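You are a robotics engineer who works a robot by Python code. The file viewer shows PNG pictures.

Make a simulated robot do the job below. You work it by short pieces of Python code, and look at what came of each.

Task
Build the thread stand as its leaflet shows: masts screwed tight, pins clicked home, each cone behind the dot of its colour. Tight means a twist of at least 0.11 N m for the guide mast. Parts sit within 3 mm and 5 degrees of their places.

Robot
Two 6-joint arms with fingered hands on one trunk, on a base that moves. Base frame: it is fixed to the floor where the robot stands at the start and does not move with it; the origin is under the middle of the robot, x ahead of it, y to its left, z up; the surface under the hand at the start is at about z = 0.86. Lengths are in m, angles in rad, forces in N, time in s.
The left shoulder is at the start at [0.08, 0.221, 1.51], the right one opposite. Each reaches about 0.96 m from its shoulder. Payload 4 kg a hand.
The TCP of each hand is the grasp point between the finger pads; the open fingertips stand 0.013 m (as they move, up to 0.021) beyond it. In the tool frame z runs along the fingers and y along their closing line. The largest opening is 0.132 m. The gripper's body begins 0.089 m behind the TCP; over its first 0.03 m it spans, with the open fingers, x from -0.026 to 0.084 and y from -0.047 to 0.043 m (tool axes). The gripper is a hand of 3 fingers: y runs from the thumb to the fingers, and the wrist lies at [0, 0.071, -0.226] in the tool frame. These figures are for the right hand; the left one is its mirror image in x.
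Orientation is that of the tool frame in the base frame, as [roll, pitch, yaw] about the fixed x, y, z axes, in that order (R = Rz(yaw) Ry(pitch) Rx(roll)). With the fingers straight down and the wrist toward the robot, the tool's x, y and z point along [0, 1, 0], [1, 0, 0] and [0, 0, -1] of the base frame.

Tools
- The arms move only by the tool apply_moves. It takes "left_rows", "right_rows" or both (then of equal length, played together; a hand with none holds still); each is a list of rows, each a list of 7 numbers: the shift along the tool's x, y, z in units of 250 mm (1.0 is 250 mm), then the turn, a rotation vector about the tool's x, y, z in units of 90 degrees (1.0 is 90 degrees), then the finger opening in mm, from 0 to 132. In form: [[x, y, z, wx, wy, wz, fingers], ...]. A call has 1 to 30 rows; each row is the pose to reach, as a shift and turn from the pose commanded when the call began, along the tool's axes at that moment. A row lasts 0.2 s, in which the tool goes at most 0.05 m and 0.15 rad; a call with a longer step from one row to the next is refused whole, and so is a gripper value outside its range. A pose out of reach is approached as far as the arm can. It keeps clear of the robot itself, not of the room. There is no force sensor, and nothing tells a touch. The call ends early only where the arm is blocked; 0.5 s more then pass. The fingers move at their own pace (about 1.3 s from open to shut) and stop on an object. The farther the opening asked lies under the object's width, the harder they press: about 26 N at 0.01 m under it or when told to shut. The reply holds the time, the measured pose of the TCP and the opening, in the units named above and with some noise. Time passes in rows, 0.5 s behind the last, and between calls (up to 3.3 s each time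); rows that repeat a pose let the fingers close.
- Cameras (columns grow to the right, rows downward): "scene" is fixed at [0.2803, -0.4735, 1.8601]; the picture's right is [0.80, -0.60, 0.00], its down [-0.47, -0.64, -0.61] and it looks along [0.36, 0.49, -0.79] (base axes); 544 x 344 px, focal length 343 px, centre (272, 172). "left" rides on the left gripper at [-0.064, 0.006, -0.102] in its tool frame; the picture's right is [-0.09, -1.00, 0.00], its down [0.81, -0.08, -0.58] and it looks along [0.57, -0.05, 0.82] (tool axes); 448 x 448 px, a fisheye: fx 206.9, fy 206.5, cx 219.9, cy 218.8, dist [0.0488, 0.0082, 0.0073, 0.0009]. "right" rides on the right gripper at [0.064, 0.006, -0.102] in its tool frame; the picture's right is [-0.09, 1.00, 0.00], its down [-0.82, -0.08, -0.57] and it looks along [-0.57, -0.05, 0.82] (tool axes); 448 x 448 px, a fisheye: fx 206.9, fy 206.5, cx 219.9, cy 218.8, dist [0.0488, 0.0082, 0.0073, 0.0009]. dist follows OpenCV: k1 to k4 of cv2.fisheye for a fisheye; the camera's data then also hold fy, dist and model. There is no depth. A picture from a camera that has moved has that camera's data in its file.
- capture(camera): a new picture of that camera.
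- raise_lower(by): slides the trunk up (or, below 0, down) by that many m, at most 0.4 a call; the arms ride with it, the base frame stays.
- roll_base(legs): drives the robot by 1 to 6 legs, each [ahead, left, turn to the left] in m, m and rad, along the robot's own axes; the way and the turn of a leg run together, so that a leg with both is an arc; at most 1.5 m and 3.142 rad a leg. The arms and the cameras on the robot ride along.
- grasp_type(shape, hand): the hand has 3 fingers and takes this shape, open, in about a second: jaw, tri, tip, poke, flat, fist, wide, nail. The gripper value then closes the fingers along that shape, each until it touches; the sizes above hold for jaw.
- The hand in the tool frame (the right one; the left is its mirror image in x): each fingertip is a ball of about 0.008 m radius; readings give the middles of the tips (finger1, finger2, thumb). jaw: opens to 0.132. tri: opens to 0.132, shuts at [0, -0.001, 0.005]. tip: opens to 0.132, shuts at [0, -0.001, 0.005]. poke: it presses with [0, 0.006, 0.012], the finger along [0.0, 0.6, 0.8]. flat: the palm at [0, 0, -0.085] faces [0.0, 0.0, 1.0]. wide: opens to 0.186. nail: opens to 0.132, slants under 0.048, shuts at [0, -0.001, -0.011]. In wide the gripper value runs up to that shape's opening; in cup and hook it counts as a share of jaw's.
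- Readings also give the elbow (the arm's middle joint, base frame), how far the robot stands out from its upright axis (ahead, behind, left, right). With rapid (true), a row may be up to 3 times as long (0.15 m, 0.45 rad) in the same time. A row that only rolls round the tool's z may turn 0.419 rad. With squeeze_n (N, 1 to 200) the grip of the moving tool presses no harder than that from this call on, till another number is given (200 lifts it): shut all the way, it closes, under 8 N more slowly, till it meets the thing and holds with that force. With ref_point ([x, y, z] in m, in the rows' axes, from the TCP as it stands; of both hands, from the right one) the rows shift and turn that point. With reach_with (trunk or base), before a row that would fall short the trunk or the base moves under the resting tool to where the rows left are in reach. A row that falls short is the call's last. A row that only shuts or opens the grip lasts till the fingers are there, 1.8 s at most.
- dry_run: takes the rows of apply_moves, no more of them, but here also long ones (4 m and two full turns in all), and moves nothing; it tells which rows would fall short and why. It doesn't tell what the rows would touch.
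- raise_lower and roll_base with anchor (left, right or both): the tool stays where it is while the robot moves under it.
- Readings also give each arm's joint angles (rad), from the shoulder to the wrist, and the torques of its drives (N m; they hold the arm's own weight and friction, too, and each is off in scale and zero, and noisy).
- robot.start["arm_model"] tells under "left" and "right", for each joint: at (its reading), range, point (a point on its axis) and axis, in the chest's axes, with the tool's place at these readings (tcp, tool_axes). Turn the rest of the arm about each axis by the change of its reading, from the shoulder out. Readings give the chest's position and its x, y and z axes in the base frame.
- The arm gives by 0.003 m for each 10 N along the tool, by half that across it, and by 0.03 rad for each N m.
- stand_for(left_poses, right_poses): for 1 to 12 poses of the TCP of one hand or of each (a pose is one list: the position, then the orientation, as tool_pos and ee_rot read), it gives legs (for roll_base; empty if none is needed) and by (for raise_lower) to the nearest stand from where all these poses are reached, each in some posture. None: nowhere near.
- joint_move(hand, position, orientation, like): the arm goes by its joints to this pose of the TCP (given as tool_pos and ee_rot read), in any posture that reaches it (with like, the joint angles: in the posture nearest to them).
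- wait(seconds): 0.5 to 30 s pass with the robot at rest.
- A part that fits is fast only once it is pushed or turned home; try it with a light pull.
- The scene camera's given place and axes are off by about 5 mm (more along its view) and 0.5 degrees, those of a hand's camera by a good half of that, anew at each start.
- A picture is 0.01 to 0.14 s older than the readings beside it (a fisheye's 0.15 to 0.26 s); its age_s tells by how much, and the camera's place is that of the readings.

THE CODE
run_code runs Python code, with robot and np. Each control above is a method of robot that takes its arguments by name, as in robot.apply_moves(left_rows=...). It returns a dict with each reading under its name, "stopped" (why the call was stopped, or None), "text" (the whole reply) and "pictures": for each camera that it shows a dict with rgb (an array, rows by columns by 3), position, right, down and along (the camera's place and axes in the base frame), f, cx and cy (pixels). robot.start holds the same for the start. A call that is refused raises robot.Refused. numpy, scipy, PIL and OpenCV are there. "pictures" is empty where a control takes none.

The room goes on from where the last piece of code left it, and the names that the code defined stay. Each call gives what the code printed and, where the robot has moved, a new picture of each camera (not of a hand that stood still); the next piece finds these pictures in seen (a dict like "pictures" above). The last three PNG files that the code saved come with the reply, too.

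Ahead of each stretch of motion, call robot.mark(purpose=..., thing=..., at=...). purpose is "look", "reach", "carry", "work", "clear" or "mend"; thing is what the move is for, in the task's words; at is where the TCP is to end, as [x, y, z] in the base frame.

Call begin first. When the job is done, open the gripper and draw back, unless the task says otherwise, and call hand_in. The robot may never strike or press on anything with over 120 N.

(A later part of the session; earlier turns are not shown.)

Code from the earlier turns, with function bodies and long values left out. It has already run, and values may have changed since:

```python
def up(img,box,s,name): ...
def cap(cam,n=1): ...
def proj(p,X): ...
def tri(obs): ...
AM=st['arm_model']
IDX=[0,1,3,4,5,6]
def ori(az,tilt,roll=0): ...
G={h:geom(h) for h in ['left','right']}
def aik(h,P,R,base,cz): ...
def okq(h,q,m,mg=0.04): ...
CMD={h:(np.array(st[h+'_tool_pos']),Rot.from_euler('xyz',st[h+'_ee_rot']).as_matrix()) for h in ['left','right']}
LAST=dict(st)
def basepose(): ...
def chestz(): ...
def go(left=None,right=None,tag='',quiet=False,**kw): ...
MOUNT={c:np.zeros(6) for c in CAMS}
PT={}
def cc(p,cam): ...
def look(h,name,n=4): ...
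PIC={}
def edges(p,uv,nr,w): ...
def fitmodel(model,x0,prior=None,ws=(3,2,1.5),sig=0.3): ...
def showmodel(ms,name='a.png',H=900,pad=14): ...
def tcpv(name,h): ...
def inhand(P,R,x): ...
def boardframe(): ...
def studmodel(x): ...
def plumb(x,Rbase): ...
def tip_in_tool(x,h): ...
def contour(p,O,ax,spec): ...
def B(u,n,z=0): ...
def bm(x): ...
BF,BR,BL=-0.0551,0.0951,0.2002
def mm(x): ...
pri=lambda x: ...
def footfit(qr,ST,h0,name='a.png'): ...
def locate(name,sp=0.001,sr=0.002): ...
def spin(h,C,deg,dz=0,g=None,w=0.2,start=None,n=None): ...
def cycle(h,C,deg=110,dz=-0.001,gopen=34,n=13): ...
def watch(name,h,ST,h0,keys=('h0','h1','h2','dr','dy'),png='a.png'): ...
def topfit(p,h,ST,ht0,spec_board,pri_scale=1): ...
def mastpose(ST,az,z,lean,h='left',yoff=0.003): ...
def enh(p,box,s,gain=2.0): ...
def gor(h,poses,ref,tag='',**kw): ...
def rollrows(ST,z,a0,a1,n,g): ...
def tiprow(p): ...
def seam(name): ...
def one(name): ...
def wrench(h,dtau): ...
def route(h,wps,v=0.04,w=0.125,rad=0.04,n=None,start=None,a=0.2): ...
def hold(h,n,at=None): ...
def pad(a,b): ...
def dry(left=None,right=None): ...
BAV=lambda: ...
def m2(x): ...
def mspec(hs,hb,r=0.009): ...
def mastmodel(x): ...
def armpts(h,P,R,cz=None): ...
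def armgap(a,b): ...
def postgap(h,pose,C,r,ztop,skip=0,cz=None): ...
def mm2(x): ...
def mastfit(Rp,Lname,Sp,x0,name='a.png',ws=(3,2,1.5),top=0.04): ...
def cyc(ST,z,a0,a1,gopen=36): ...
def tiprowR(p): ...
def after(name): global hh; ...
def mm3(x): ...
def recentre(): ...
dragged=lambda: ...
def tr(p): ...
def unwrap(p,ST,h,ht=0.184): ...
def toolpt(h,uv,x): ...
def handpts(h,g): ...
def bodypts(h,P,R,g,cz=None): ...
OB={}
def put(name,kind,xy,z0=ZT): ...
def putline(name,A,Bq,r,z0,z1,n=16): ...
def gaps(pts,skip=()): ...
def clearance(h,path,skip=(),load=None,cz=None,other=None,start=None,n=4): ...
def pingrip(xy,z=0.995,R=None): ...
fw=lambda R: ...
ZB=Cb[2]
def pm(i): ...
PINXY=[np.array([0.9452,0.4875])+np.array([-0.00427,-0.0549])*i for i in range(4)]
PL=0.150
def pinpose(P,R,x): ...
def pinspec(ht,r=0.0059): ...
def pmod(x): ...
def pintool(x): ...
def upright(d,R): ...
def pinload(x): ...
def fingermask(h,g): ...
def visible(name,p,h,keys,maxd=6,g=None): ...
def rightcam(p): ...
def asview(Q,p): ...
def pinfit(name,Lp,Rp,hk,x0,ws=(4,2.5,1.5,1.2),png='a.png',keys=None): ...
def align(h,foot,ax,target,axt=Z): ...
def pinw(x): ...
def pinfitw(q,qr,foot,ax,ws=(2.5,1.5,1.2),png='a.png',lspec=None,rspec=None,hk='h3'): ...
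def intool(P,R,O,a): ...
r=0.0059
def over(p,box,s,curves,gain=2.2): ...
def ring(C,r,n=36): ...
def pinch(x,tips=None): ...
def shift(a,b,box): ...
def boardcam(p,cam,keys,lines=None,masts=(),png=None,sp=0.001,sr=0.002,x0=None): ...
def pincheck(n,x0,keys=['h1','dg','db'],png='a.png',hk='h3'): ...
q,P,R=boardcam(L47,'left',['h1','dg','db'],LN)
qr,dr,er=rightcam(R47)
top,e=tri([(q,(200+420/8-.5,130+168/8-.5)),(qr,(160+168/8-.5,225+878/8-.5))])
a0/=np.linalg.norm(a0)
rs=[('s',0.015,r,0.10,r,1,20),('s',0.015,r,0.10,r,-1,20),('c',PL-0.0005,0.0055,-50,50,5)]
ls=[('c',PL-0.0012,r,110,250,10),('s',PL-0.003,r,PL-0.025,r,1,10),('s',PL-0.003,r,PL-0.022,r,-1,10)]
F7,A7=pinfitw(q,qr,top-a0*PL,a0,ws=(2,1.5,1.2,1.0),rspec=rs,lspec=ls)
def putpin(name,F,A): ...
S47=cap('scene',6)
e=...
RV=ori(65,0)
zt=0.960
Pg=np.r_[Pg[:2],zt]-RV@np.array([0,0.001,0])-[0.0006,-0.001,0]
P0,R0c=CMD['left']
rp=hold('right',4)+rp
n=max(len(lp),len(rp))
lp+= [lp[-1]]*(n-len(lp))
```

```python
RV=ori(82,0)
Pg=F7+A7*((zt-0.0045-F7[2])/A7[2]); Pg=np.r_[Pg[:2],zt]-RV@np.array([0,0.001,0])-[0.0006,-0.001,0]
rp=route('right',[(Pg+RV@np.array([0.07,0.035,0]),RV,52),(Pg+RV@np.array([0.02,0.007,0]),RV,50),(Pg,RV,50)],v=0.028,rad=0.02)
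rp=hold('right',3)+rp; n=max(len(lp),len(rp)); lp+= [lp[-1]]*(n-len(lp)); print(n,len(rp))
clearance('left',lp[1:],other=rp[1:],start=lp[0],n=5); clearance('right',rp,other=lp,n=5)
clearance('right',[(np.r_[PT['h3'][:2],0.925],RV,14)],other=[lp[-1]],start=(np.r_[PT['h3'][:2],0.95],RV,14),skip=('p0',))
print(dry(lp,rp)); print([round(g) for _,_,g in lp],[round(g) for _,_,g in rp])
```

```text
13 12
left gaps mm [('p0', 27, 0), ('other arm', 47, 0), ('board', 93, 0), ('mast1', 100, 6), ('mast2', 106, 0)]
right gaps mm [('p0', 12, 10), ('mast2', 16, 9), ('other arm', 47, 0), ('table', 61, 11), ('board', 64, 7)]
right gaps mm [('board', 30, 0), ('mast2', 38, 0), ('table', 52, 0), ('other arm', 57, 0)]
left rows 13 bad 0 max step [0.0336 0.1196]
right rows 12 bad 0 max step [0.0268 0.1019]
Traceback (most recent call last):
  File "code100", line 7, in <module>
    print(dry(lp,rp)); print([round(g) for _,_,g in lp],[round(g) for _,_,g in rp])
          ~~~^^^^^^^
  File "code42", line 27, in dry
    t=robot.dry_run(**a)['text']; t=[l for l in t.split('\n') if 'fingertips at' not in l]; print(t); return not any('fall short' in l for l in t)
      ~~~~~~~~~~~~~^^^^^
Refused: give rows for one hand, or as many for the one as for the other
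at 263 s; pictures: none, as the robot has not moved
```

```python
rp=route('right',[(Pg+RV@np.array([0.07,0.035,0]),RV,50),(Pg+RV@np.array([0.02,0.007,0]),RV,50),(Pg,RV,50)],v=0.028,rad=0.02,n=12)
rp=hold('right',1)+rp; lp=lp[:13]
lp=route('left',[(P0+[-0.03,0.011,0.003],R0c,0),((0.535,-0.25,1.01),ori(-25,55),25),((0.535,-0.15,1.03),ori(-40,55),45)],v=0.035,rad=0.02,n=10); lp+=[lp[-1]]*3
clearance('right',rp,other=lp,n=5)
if dry(lp,rp):
    robot.mark(purpose='mend',thing='first pin',at=[float(v) for v in Pg])
    go(left=lp,right=rp,tag='p0 regrip approach')
    L48=look('left','L48',4); R48=look('right','R48',4)
    up(R48['rgb'],(100,100,360,400),3,'a.png'); up(L48['rgb'],(180,60,400,330),4,'b.png')
```

```text
right gaps mm [('p0', 12, 11), ('mast2', 16, 10), ('other arm', 42, 1), ('table', 61, 12), ('board', 64, 7)]
left rows 13 bad 0 max step [0.0272 0.0971]
right rows 13 bad 0 max step [0.0201 0.0763]
['every row is in reach']
left meas [ 0.5377 -0.1478  1.0293] err mm [ 2.7  2.2 -0.7] rot err mrad [-1.8  0.1  0.4] grip 0.0442 q [-0.9   0.13  0.    2.13  0.55 -1.26  1.52] tq [-1.44, 15.61, -0.87, 6.27, -0.05, 0.73, -0.32]
right meas [ 0.6006 -0.3435  0.9637] err mm [ 0.9 -1.8  3.7] rot err mrad [-0.5  3.7  1.4] grip 0.0498 q [ 0.58  0.2   0.    2.13  0.28 -1.68  2.82] tq [-1.08, 17.55, 2.65, 5.18, -0.29, 0.23, -0.13]
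t 265.6 chest [0.1293, 0.0991, 1.3394]
L48 tcp [ 0.5387 -0.1479  1.0295] off cmd mm [ 3.7  2.1 -0.5] mrad [-0.9 -0.1  0.4] | reading-cam [-1.   0.1 -0.2]
R48 tcp [ 0.5997 -0.3418  0.9629] off cmd mm [ 0.  -0.1  2.9] mrad [-1.1  2.1  0.5] | reading-cam [ 0.9 -1.7  0.8]
at 266 s; pictures: scene, right, left, a.png, b.png
```

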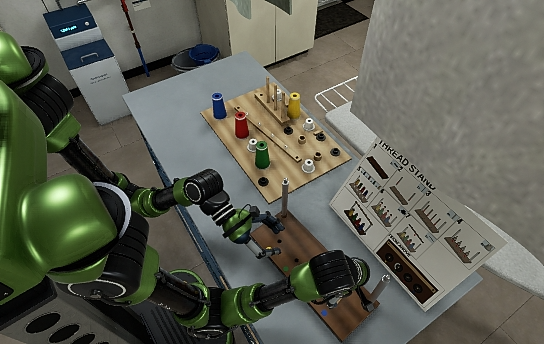

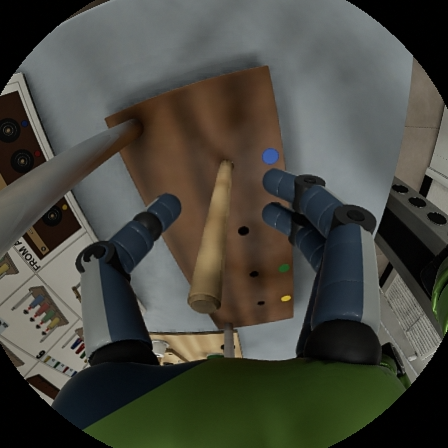

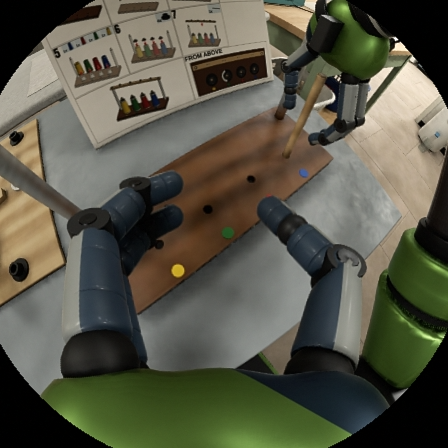

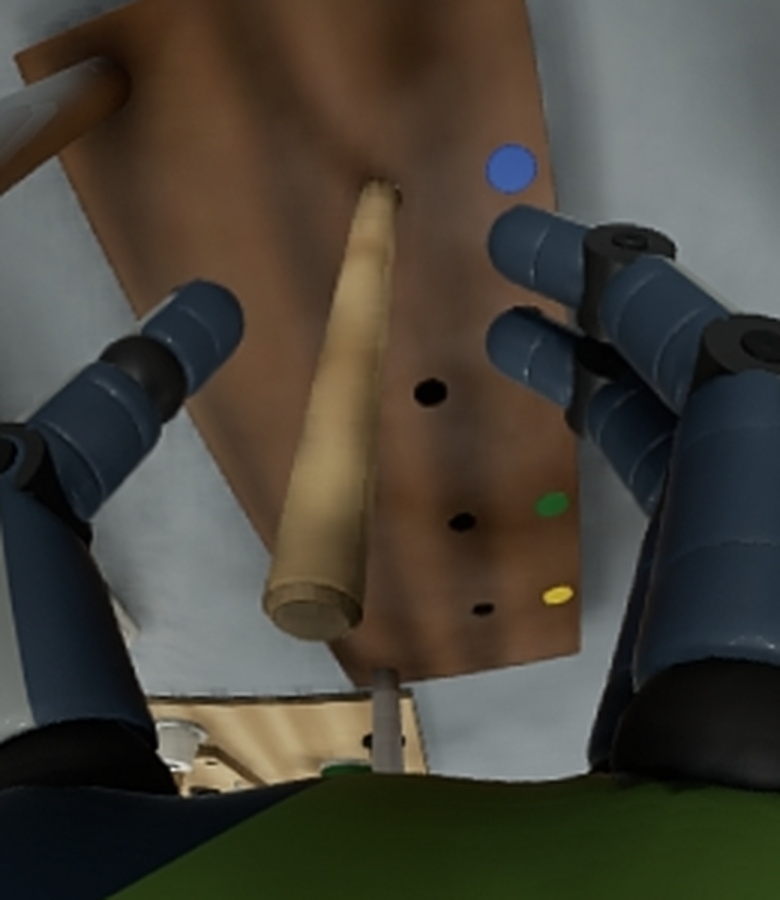

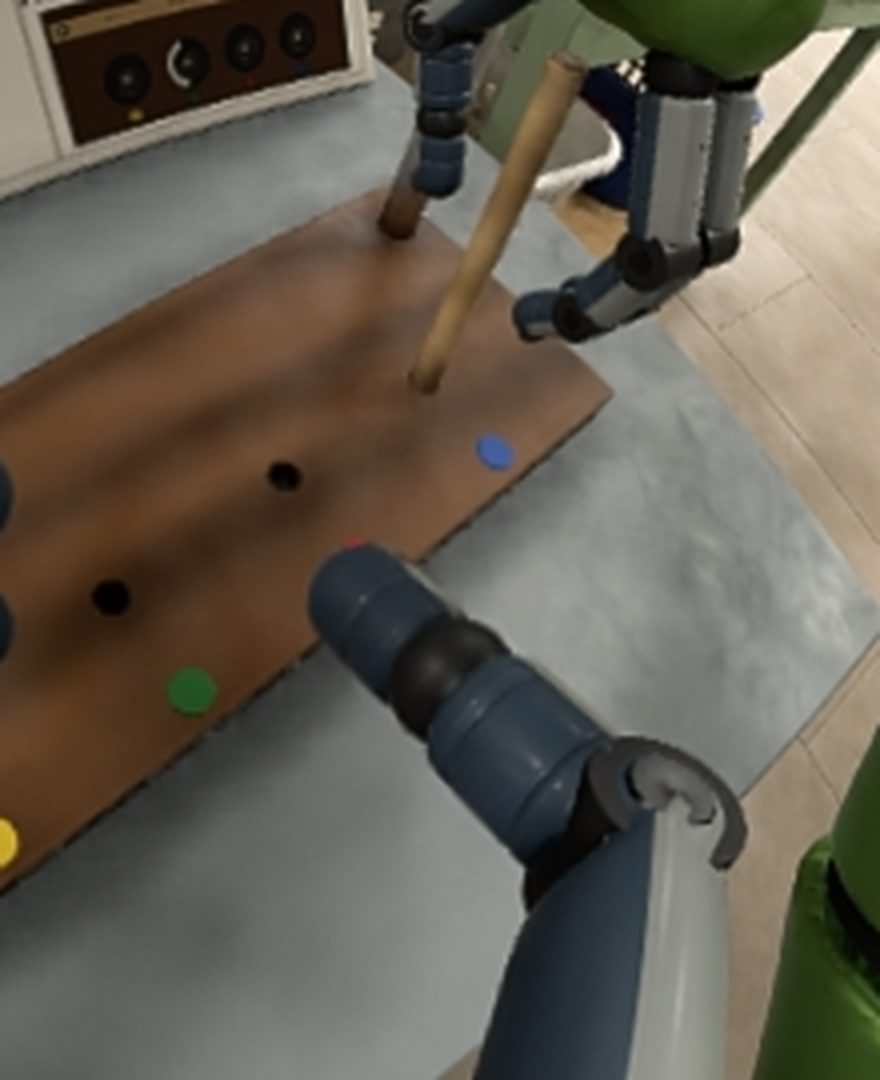

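```python
LNR=[('l',B(BL,BF+0.005),B(BL,BR-0.005),14),('l',B(0.14,BF),B(0.195,BF),8),('l',B(0.14,BR),B(0.195,BR),4),('l',B(-0.19,BF),B(-0.02,BF),8)]
qr,Pr,Rr=boardcam(R48,'right',['h2','h1','h0','db','dg','dy'],LNR,png='c.png')
LNL=[('l',B(-0.1,BR),B(0.15,BR),14),('l',B(0.06,BF),B(0.195,BF),10),('l',B(-0.16,BF),B(-0.02,BF),10)]
ql,Pl,Rl=boardcam(L48,'left',['h2','h1','db','dg','dy'],LNL)
rsv=[('s',0.02,r,PL-0.004,r,1,24),('s',0.02,r,PL-0.004,r,-1,24),('c',PL-0.0012,r,120,240,8)]
lsv=[('s',0.01,r,0.12,r,1,14),('s',0.01,r,0.12,r,-1,14)]
F8,A8=pinfitw(ql,qr,F7,A7,ws=(3,2,1.5,1.2),rspec=rsv,lspec=lsv)
def vtool(P,R,F,A):
    o=R.T@(F-P); d=R.T@A; c=o+d*((0.0045-o[2])/d[2]); t=o+d*PL; print('at tips x,y mm',(c[:2]*1000).round(1),'top',(t*1000).round(1),'foot',(o*1000).round(1)); return c
c=vtool(Pr,Rr,F8,A8); print(F8+A8*PL)
```

```text
d [ 0.2 -3.1 -2.2  2.3  1.5 -0.6] err 0.09 tcp-cmd [-1.3 -4.   2.8] mrad [-3.2  3.5  1.9]
d [ 1.6  0.7 -0.5 -0.7  0.8  1.1] err 0.1 tcp-cmd [ 1.9  1.3 -0.2] mrad [-0.9  0.6 -0.9]
foot-hole [-0.18 -0.71 -2.33] axis [ 0.074  -0.0483  0.9961] sd [0.15 0.34 0.17 1.59 3.78] err 0.1
at tips x,y mm [-1.6 -1.2] top [  1.4  -6.7 -67. ] foot [-4.8  4.9 82.4]
[ 0.6051 -0.3477  1.0298]
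at 266 s; pictures: c.png, a.png
```

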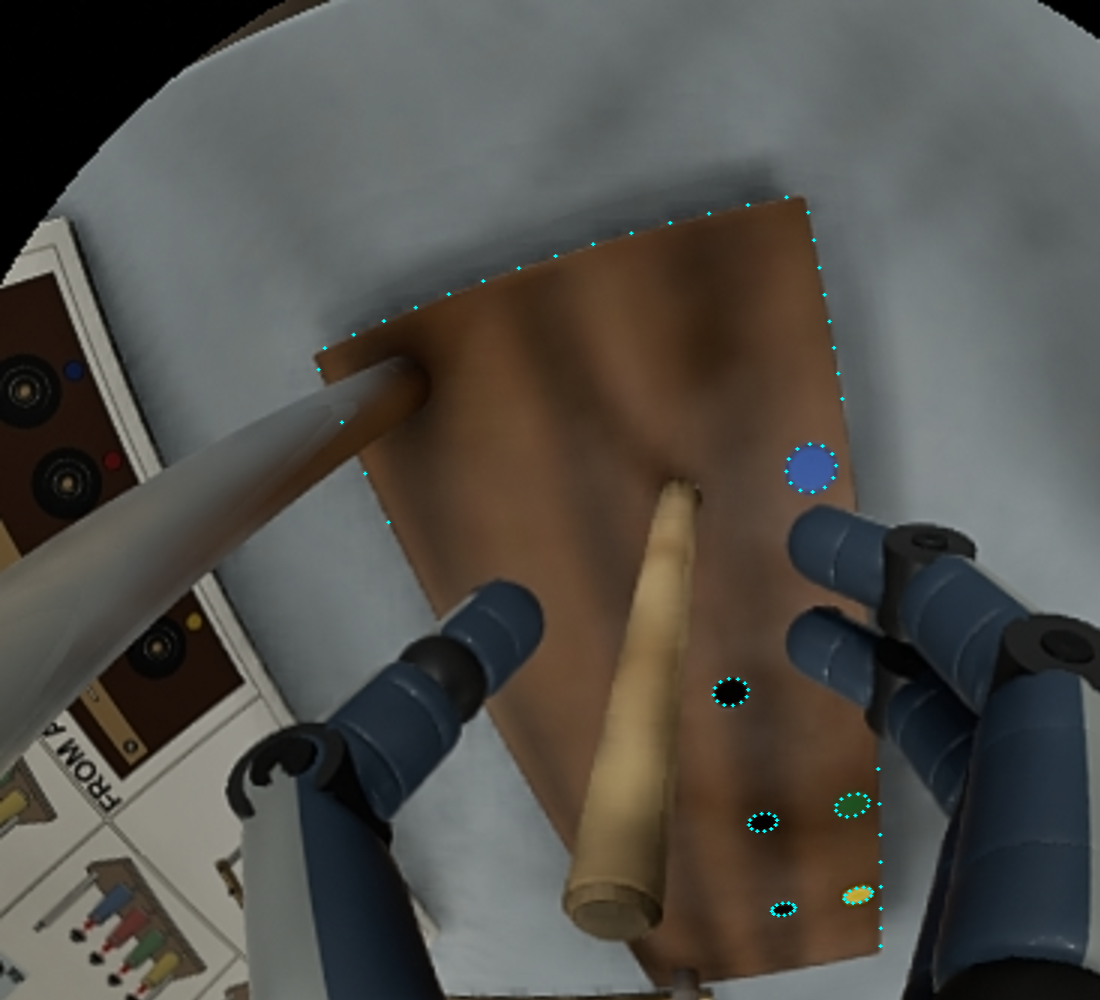

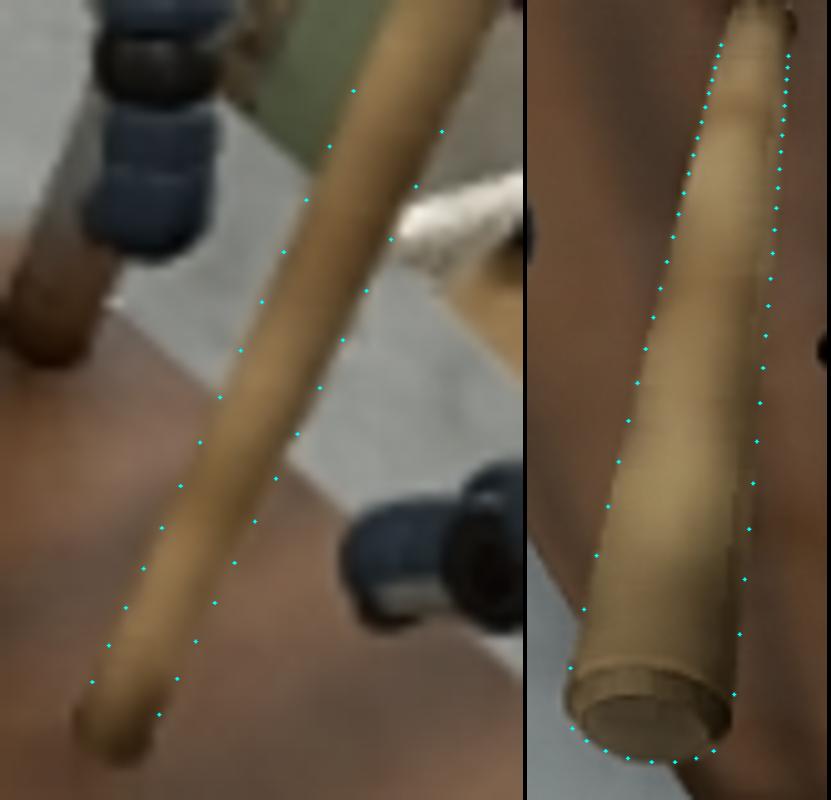

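```python
P0,R0c=CMD['right']; P1=P0+R0c@np.array([-0.0016,-0.0025,0.003])
robot.mark(purpose='reach',thing='first pin',at=[float(v) for v in P1])
go(right=[(P0+(P1-P0)*0.7,R0c,32),(P1,R0c,18),(P1,R0c,0)],tag='p0 regrip',squeeze_n=5)
print(LAST['right_fingertips'])
L49=look('left','L49',4); R49=look('right','R49',4)
up(R49['rgb'],(160,130,300,350),4,'a.png'); up(L49['rgb'],(260,50,370,190),6,'b.png')
```

```text
right meas [ 0.6026 -0.3423  0.9586] err mm [ 0.2 -1.8  1.6] rot err mrad [0.2 1.6 1.4] grip 0.0021 q [ 0.57  0.2   0.    2.12  0.28 -1.67  2.83] tq [-1.05, 16.52, 2.37, 5.38, -0.01, 0.15, -0.21]
t 267.6 chest [0.1294, 0.0989, 1.3393]
[[0.012, 0.0098, 0.0052], [-0.0121, 0.007, 0.0036], [-0.0011, -0.0086, 0.0035]]
L49 tcp [ 0.5387 -0.1482  1.0294] off cmd mm [ 3.7  1.8 -0.6] mrad [-0.7  0.1  0.6] | reading-cam [-0.9  0.1 -0.2]
R49 tcp [ 0.6034 -0.3406  0.9588] off cmd mm [ 1.  -0.2  1.8] mrad [0.2 2.4 0.5] | reading-cam [-0.8 -1.7 -0.2]
at 268 s; pictures: scene, right, a.png, b.png
```

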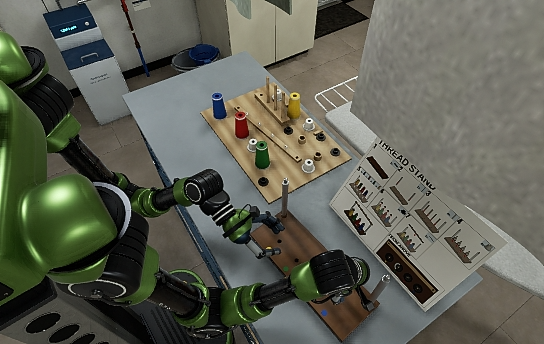

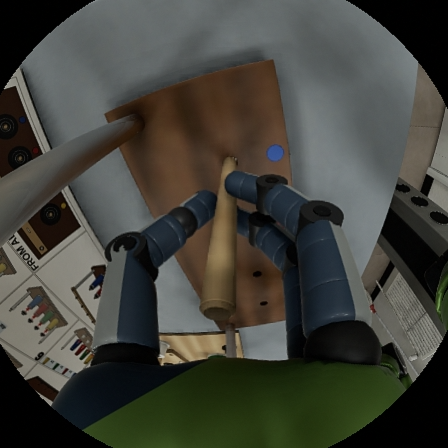

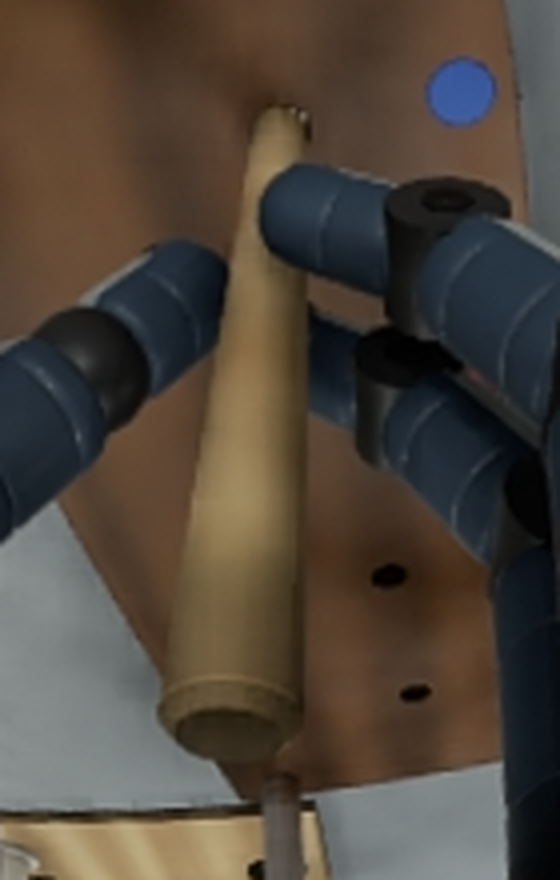

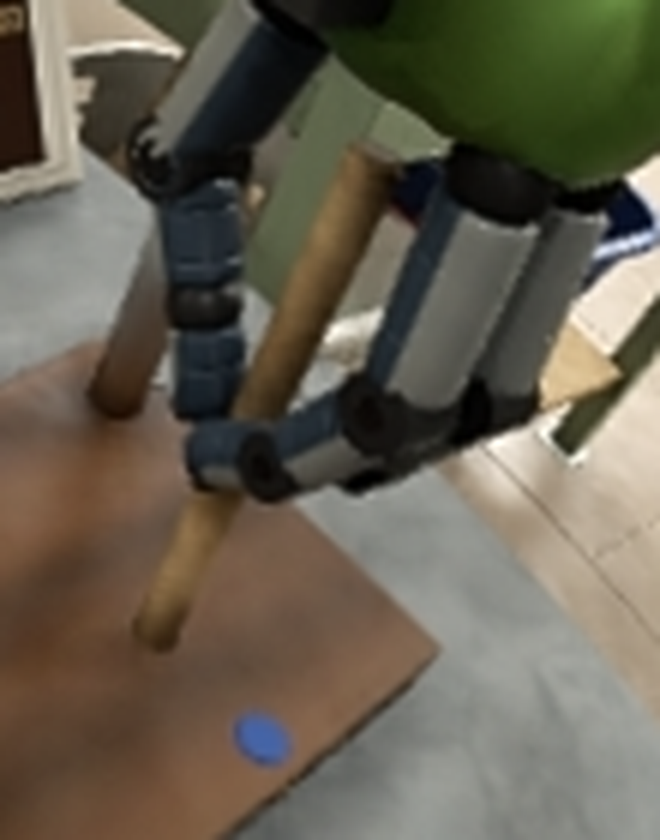

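```python
LNR=[('l',B(BL,BF+0.005),B(BL,BR-0.005),14),('l',B(0.15,BF),B(0.195,BF),8),('l',B(0.12,BR),B(0.14,BR),4)]
qr,Pr,Rr=boardcam(R49,'right',['h1','h0','db'],LNR,x0=np.array([0.2,-3.1,-2.2,2.3,1.5,-0.6])/1000)
ql,Pl,Rl=boardcam(L49,'left',['h2','h1','db','dg','dy'],LNL)
def vfit(ql,qr,F,A,hk,png='a.png',ws=(4,3,2,1.5,1.2),lsv=None,rsv=None):
    rsv=rsv or [('s',0.02,r,0.05,r,-1,6),('s',0.095,r,PL-0.004,r,1,14),('s',0.095,r,PL-0.004,r,-1,14),('c',PL-0.0003,0.0047,130,230,8)]
    lsv=lsv or [('s',0.012,r,0.05,r,1,10),('s',0.012,r,0.05,r,-1,10),('s',0.10,r,0.14,r,1,10),('s',0.10,r,0.14,r,-1,10)]
    def m(x):
        O,a=pinw(x); return [(ql,O,a,lsv),(qr,O,a,rsv)]
    def pr(x):
        O,a=pinw(x); c=O+a*((ZB-O[2])/a[2]); return (c-PT[hk])[:2]/0.0002
    x,sd,e=fitmodel(m,np.r_[F,A[:2]/A[2]],prior=pr,ws=ws); O,a=pinw(x)
    print('foot-hole',((O-PT[hk])*1000).round(2),'axis',a.round(4),'sd',(sd*1000).round(2),'err',round(e,2),'top',(O+a*PL).round(4))
    if png: showmodel(m(x),png,H=800,pad=8)
    return O,a
top,e=tri([(ql,(260+373/6-.5,50+158/6-.5)),(qr,(160+230/4-.5,130+735/4-.5))]); print(top,e)
a0=top-PT['h3']; a0/=np.linalg.norm(a0)
F9,A9=vfit(ql,qr,top-a0*PL,a0,'h3'); c=vtool(Pr,Rr,F9,A9)
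```

```text
d [ 0.2 -1.7 -1.1  0.4  1.2  0.1] err 0.12 tcp-cmd [ 0.2 -2.1  1.7] mrad [-0.   3.5  1.1]
d [ 1.5  0.9 -0.6 -0.7  0.8  0.8] err 0.12 tcp-cmd [ 1.9  1.2 -0.2] mrad [-0.7  0.8 -0.5]
[ 0.6039 -0.3448  1.0285] [array([-0.17, -0.31]), array([ 0.99, -0.74])]
foot-hole [-0.15  0.   -2.09] axis [ 0.0661 -0.0477  0.9967] sd [0.13 0.19 0.11 1.14 1.98] err 0.07 top [ 0.6039 -0.3469  1.0301]
at tips x,y mm [1.2 3.6] top [  4.2  -1.7 -71.5] foot [-1.6  8.6 78.1]
at 268 s; pictures: a.png
```

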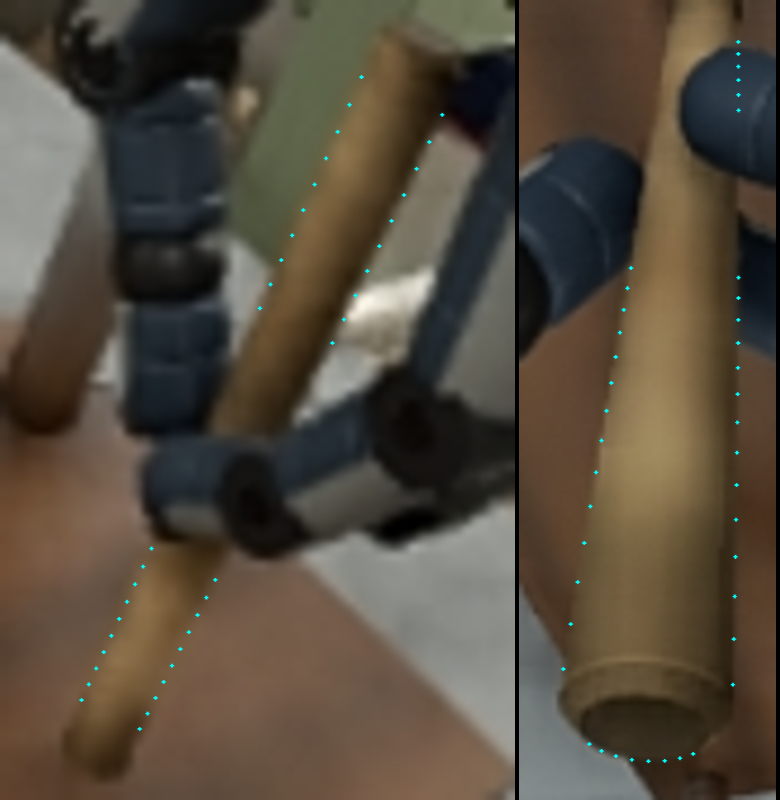

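```python
P0,R0c=CMD['right']; sh=R0c@np.array([-0.0028,0.005,0]); print(sh)
TQ0=np.array(LAST['right_joint torques'])
ps=[(P0+sh*s+[0,0,-d],R0c,0) for s,d in ((0.5,0.0),(1,0.001),(1,0.004),(1,0.009),(1,0.014),(1,0.018),(1,0.0195))]
robot.mark(purpose='work',thing='first pin',at=[float(v) for v in ps[-1][0]])
go(right=ps,tag='p0 push')
print(LAST['right_fingertips'], wrench('right',np.array(LAST['right_joint torques'])-TQ0)[0].round(2))
L50=look('left','L50',4); R50=look('right','R50',4)
up(R50['rgb'],(160,130,300,380),4,'a.png'); up(L50['rgb'],(260,50,370,190),6,'b.png')
```

```text
[-0.0046  0.0035  0.    ]
right meas [ 0.5988 -0.3397  0.9428] err mm [ 1.  -2.7  5.3] rot err mrad [-2.9  1.   1.4] grip 0.0017 q [ 0.57  0.16  0.    2.12  0.27 -1.62  2.81] tq [-1.27, 11.74, 2.52, 3.12, -0.3, 0.0, -0.17]
t 269.3 chest [0.1294, 0.0991, 1.3395]
[[0.012, 0.0085, 0.0045], [-0.0125, 0.0049, 0.0044], [0.0002, -0.0072, 0.0033]] [-0.16  0.91 -8.16 -0.28 -0.18 -0.17]
L50 tcp [ 0.5385 -0.148   1.0298] off cmd mm [ 3.5  2.  -0.2] mrad [-1.2 -0.4  0.6] | reading-cam [-1.   0.1 -0.2]
R50 tcp [ 0.5984 -0.3386  0.9427] off cmd mm [ 0.5 -1.7  5.2] mrad [-2.9 -0.8  1. ] | reading-cam [ 0.4 -1.1  0.1]
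at 269 s; pictures: scene, right, a.png, b.png
```

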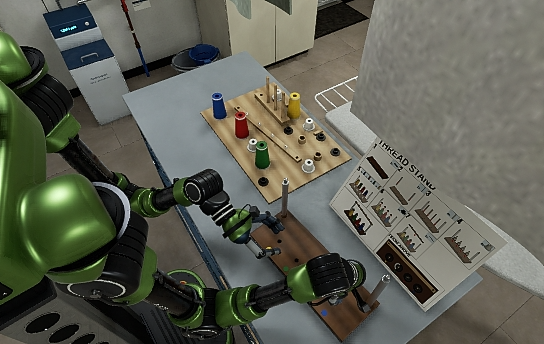

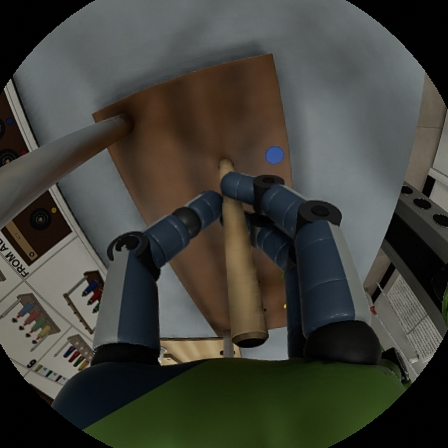

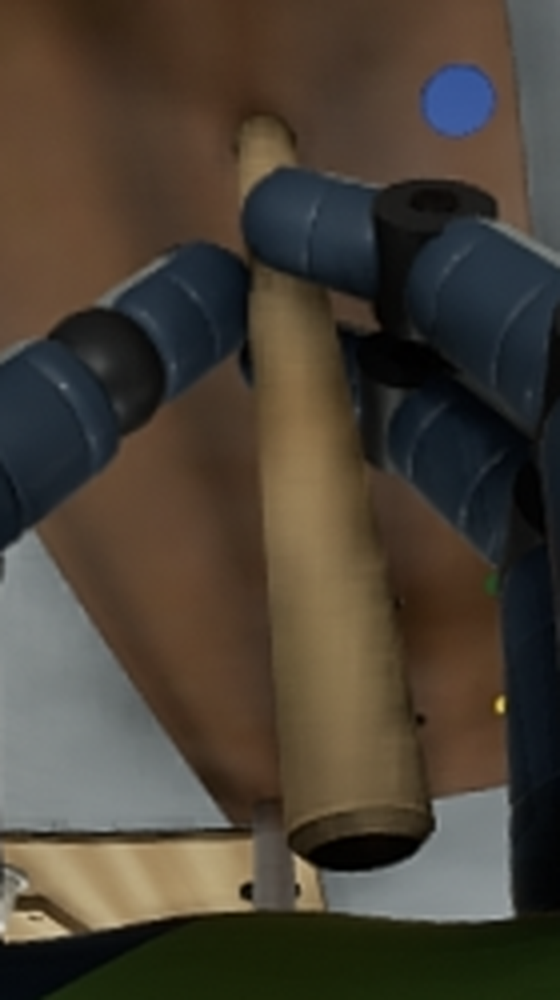

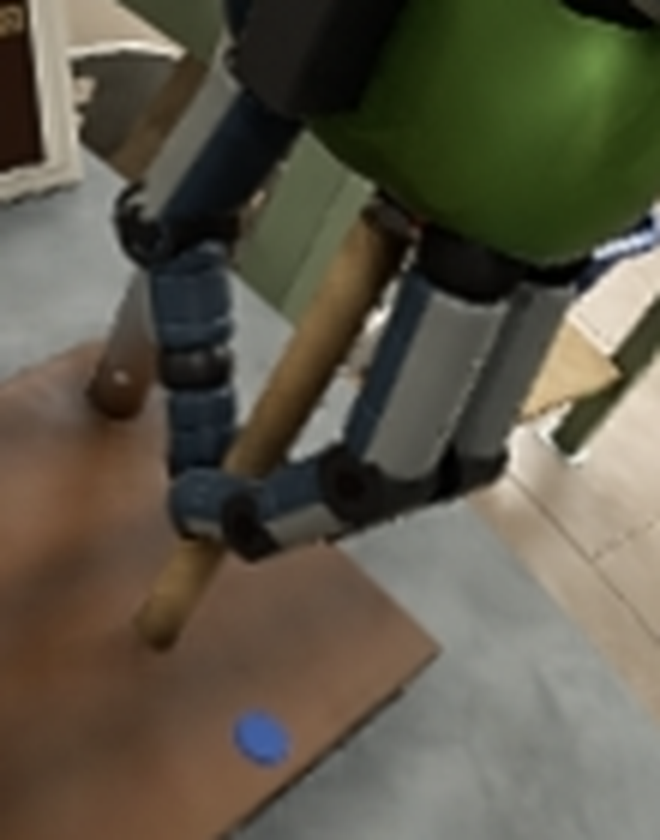

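```python
qr,Pr,Rr=boardcam(R50,'right',['db'],LNR+[('l',B(-BL,0.0),B(-BL,0.03),3)][:0],x0=np.array([0.2,-1.7,-1.1,0.4,1.2,0.1])/1000)
ql,Pl,Rl=boardcam(L50,'left',['h2','h1','db','dg','dy'],LNL)
top,e=tri([(ql,(260+390/6-.5,50+218/6-.5)),(qr,(160+362/4-.5,130+847/4-.5))]); print(top,e)
a0=top-PT['h3']; a0/=np.linalg.norm(a0)
RSV=[('s',0.085,r,PL-0.004,r,1,14),('s',0.085,r,PL-0.004,r,-1,14),('c',PL-0.0003,0.0047,130,230,8)]
LSV=[('s',0.012,r,0.04,r,1,10),('s',0.012,r,0.04,r,-1,10),('s',0.085,r,0.135,r,1,10),('s',0.085,r,0.135,r,-1,10)]
F10,A10=vfit(ql,qr,top-a0*PL,a0,'h3',lsv=LSV,rsv=RSV); c=vtool(Pr,Rr,F10,A10)
# leaflet, step 3, from the best stored view
print([k for k in PIC][:60])
```

```text
d [-0.5  0.6 -1.7  0.2  0.6  0.7] err 0.13 tcp-cmd [ 0.8 -2.3  7. ] mrad [-2.9  0.1  0.7]
d [ 1.5  1.  -0.6 -1.1  0.5  0.5] err 0.12 tcp-cmd [1.6 1.5 0.1] mrad [-0.8  0.7 -0.2]
[ 0.591  -0.337   1.0241] [array([0.25, 0.41]), array([-1.44,  0.97])]
foot-hole [-0.07 -0.28 -8.37] axis [-0.0229  0.0263  0.9994] sd [0.12 0.2  0.09 1.09 2.58] err 0.11 top [ 0.5907 -0.3361  1.0243]
at tips x,y mm [-0.1  6.1] top [ -1.8   8.3 -79.8] foot [ 1.2  4.4 70.1]
['L3', 'L4', 'L5', 'R5', 'L6', 'R6', 'L7', 'R7', 'L8', 'R8', 'R9_0', 'R9_1', 'L9', 'R10', 'L10', 'R11_0', 'R11_1', 'R12_0', 'R13', 'R14', 'R15', 'R16', 'R17', 'L17', 'R18', 'R19', 'R20', 'R21', 'L21', 'R22', 'L22', 'R23', 'R24', 'R25', 'L25', 'R26', 'L26', 'L27', 'L28_0', 'L28_1', 'L29', 'L30_0', 'L30_1', 'L31', 'L32_0', 'L33', 'R34', 'L35', 'L36', 'R36', 'L37', 'L38', 'L39', 'L40', 'L41', 'R41', 'L42', 'R42', 'L43', 'R43']
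at 269 s; pictures: a.png
```

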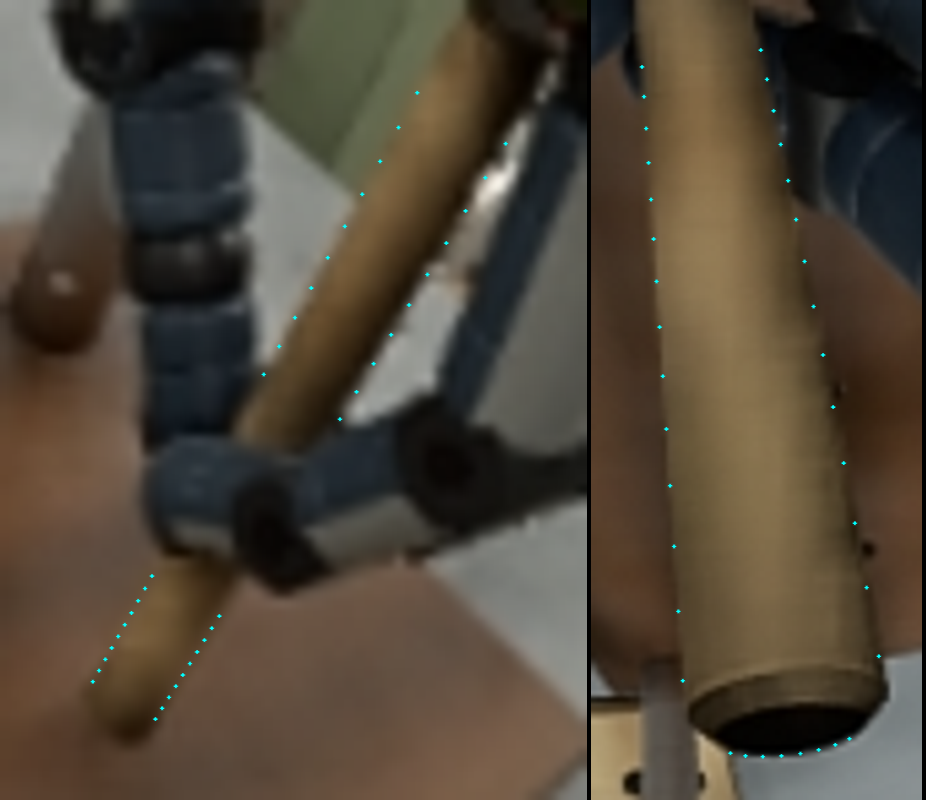

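```python
P0,R0c=CMD['right']; sh=np.array([0.0016,-0.0016,0])
ps=[(P0+sh*s+[0,0,-d],R0c,0) for s,d in ((1,0.0),(1,0.003),(1,0.007),(1,0.010),(1,0.011))]
go(right=ps,tag='p0 push2')
print(LAST['right_fingertips'], wrench('right',np.array(LAST['right_joint torques'])-TQ0)[0].round(2))
L51=look('left','L51',4); R51=look('right','R51',4)
up(R51['rgb'],(160,130,300,380),4,'c.png'); up(L51['rgb'],(260,50,370,190),6,'b.png')
```

```text
right meas [ 0.6022 -0.3394  0.9309] err mm [ 2.8 -0.8  4.4] rot err mrad [-2.9  1.   1.4] grip 0.0009 q [ 0.57  0.15  0.    2.09  0.27 -1.59  2.8 ] tq [-1.19, 13.07, 2.06, 3.7, -0.18, 0.13, -0.06]
t 270.7 chest [0.1295, 0.0989, 1.3395]
[[0.0121, 0.0051, 0.0029], [-0.0125, 0.0049, 0.0044], [-0.0002, -0.0049, 0.0025]] [ 0.14  0.79 -5.92 -0.17 -0.16 -0.23]
L51 tcp [ 0.5381 -0.1493  1.029 ] off cmd mm [ 3.1  0.7 -1. ] mrad [-0.3 -0.5  0.6] | reading-cam [-0.9  1.4  2.2]
R51 tcp [ 0.6007 -0.3401  0.9295] off cmd mm [ 1.3 -1.5  3. ] mrad [0.2 1.1 1.7] | reading-cam [1.5 0.7 1.4]
at 271 s; pictures: scene, right, c.png, b.png
```

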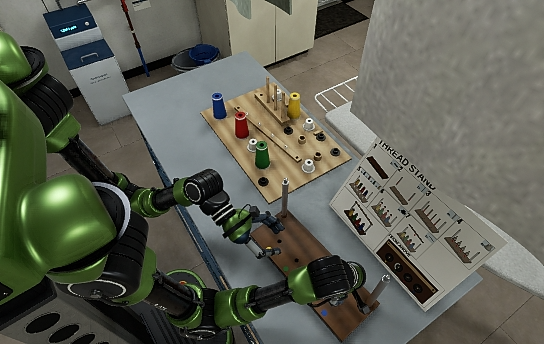

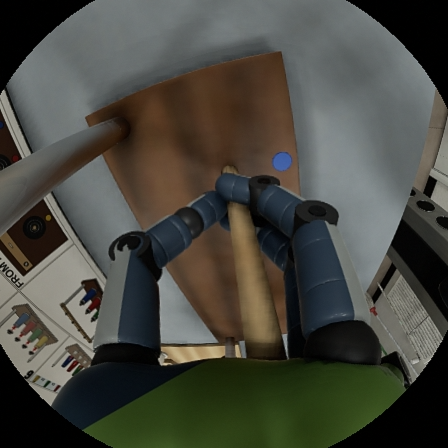

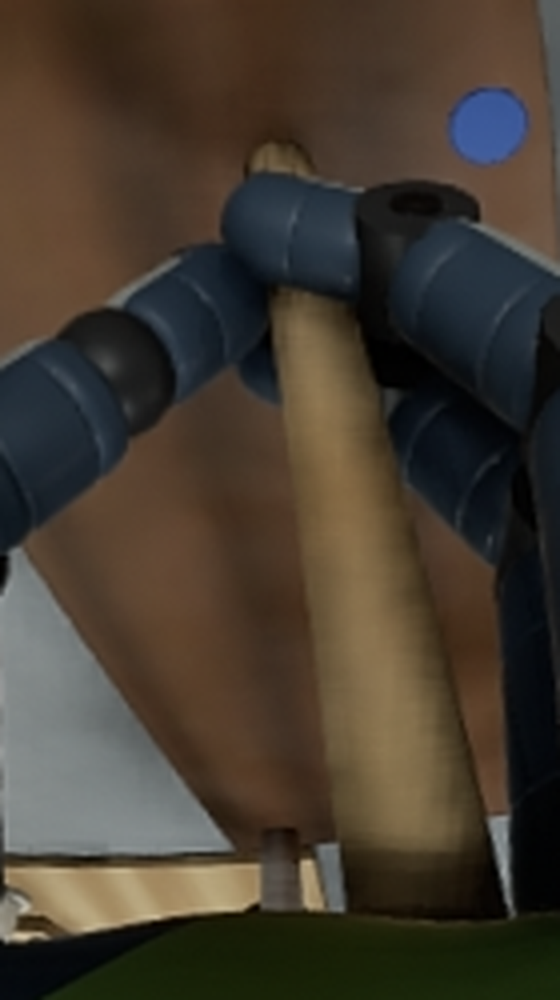

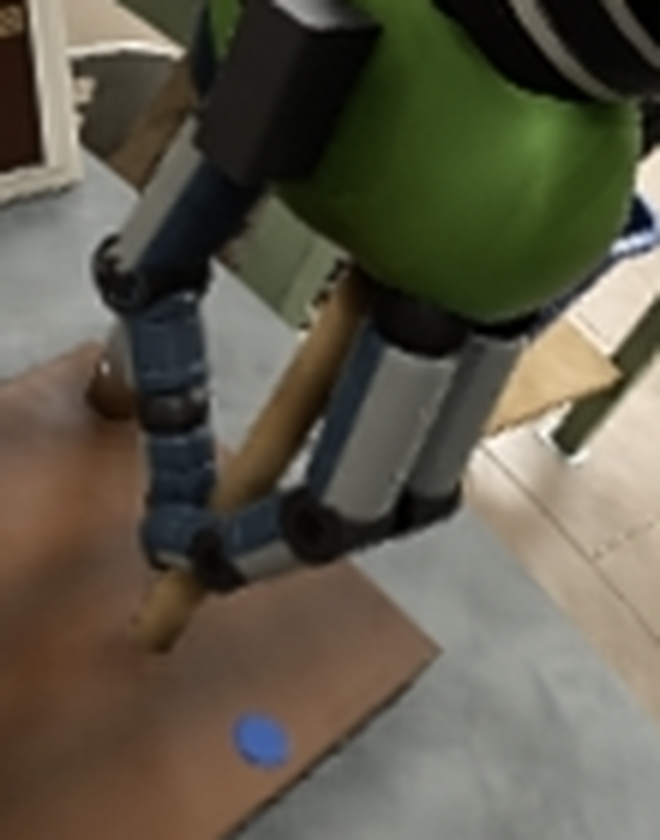

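```python
qr,Pr,Rr=boardcam(R51,'right',['db'],LNR,x0=np.array([0.2,-1.7,-1.1,0.4,1.2,0.1])/1000)
ql,Pl,Rl=boardcam(L51,'left',['h2','h1','db','dg','dy'],LNL)
RSV2=[('s',0.08,r,0.135,r,1,14),('s',0.08,r,0.135,r,-1,14)]
LSV2=[('s',0.022,r,0.035,r,1,6),('s',0.022,r,0.035,r,-1,6),('s',0.08,r,0.125,r,1,10),('s',0.08,r,0.105,r,-1,8)]
def leanfit(ql,qr,A,hk,dep,lsv,rsv,png='a.png',ws=(5,4,3,2,1.5,1.2)):
    def m(x):
        a=np.r_[x,1.]; a/=np.linalg.norm(a); O=PT[hk]-a*dep; return [(ql,O,a,lsv),(qr,O,a,rsv)]
    x,sd,e=fitmodel(m,A[:2]/A[2],ws=ws); print('lean mrad',(x*1000).round(1),'sd',(sd*1000).round(1),'err',round(e,2))
    if png: showmodel(m(x),png,H=800,pad=8)
    a=np.r_[x,1.]; return a/np.linalg.norm(a)
A11=leanfit(ql,qr,np.array([-0.015,0.015,1]),'h3',0.015,LSV2,RSV2); c=vtool(Pr,Rr,PT['h3']-A11*0.015,A11)
```

```text
d [-0.7  0.2 -0.8  0.3  0.9  0.2] err 0.09 tcp-cmd [ 1.8 -1.9  3.7] mrad [0.1 2.  2.1]
d [ 0.6  0.7 -1.2 -0.1  0.6  1. ] err 0.1 tcp-cmd [ 1.9  0.9 -0. ] mrad [-0.5 -0.4 -0.5]
lean mrad [-40.8   6. ] sd [0.3 2.9] err 0.13
at tips x,y mm [0.2 8.8] top [  0.2  12.8 -87.4] foot [ 0.2  6.3 62.5]
at 271 s; pictures: a.png
```

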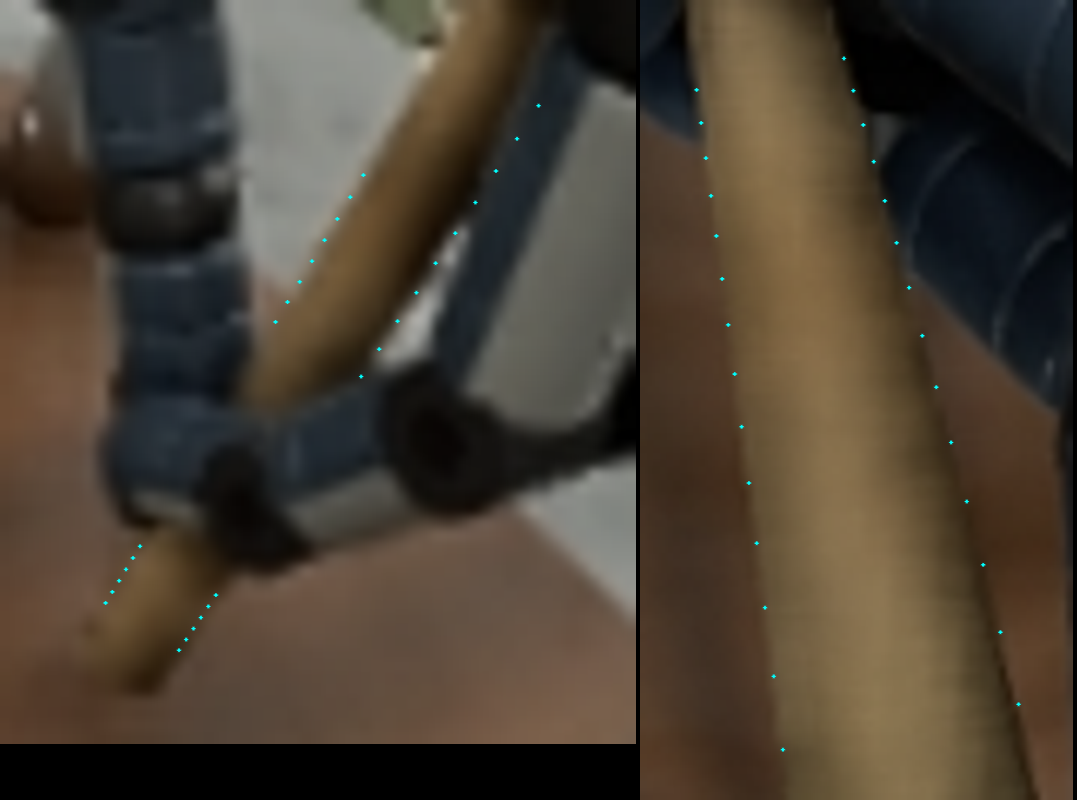

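```python
P0,R0c=CMD['right']; sh=np.array([0.0035,-0.0005,0])
ps=[(P0+sh*s+[0,0,-d],R0c,0) for s,d in ((0.7,0.0),(1,0.002),(1,0.005),(1,0.0075),(1,0.008))]
go(right=ps,tag='p0 push3')
print(LAST['right_fingertips'], wrench('right',np.array(LAST['right_joint torques'])-TQ0)[0].round(2))
L52=look('left','L52',4); R52=look('right','R52',4)
qr,Pr,Rr=boardcam(R52,'right',['db'],LNR,x0=np.array([0.2,-1.7,-1.1,0.4,1.2,0.1])/1000)
ql,Pl,Rl=boardcam(L52,'left',['h2','h1','db','dg','dy'],LNL)
A12=leanfit(ql,qr,np.array([-0.015,0.005,1]),'h3',0.015,LSV2,RSV2); c=vtool(Pr,Rr,PT['h3']-A12*0.015,A12)
up(R52['rgb'],(160,130,300,380),4,'c.png'); up(L52['rgb'],(260,50,370,190),6,'b.png')
```

```text
right meas [ 0.6039 -0.34    0.9252] err mm [ 1.  -0.9  6.7] rot err mrad [-1.2  5.8  1.4] grip 0.0003 q [ 0.56  0.15  0.    2.07  0.27 -1.57  2.8 ] tq [-1.46, 10.14, 3.17, 2.92, -0.55, 0.02, -0.2]
t 271.8 chest [0.1288, 0.0988, 1.3401]
[[0.0121, 0.0051, 0.0029], [-0.0125, 0.0049, 0.0044], [-0.0002, -0.0049, 0.0025]] [-0.86  1.74 -9.45 -0.58 -0.24 -0.29]
L52 tcp [ 0.5377 -0.149   1.0291] off cmd mm [ 2.7  1.  -0.9] mrad [-0.6 -0.7  0.6] | reading-cam [-0.8  1.5  2.1]
R52 tcp [ 0.6039 -0.3392  0.9254] off cmd mm [ 1.  -0.1  6.9] mrad [-0.8  2.8  0.7] | reading-cam [-0.  -0.8 -0.2]
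d [-0.1 -0.6 -1.   1.   1.3  0.7] err 0.12 tcp-cmd [ 0.7 -1.3  7.3] mrad [-1.5  4.4  0.8]
d [ 0.8  0.7 -1.5 -0.3  0.2  0.5] err 0.1 tcp-cmd [1.3 1.2 0.4] mrad [-0.5 -0.5  0. ]
lean mrad [-33.7  12.3] sd [0.4 3.2] err 0.11
at tips x,y mm [ 0.4 10.8] top [ -0.1  14.6 -91.8] foot [ 0.7  8.7 58.1]
at 272 s; pictures: scene, right, a.png, c.png, b.png
```

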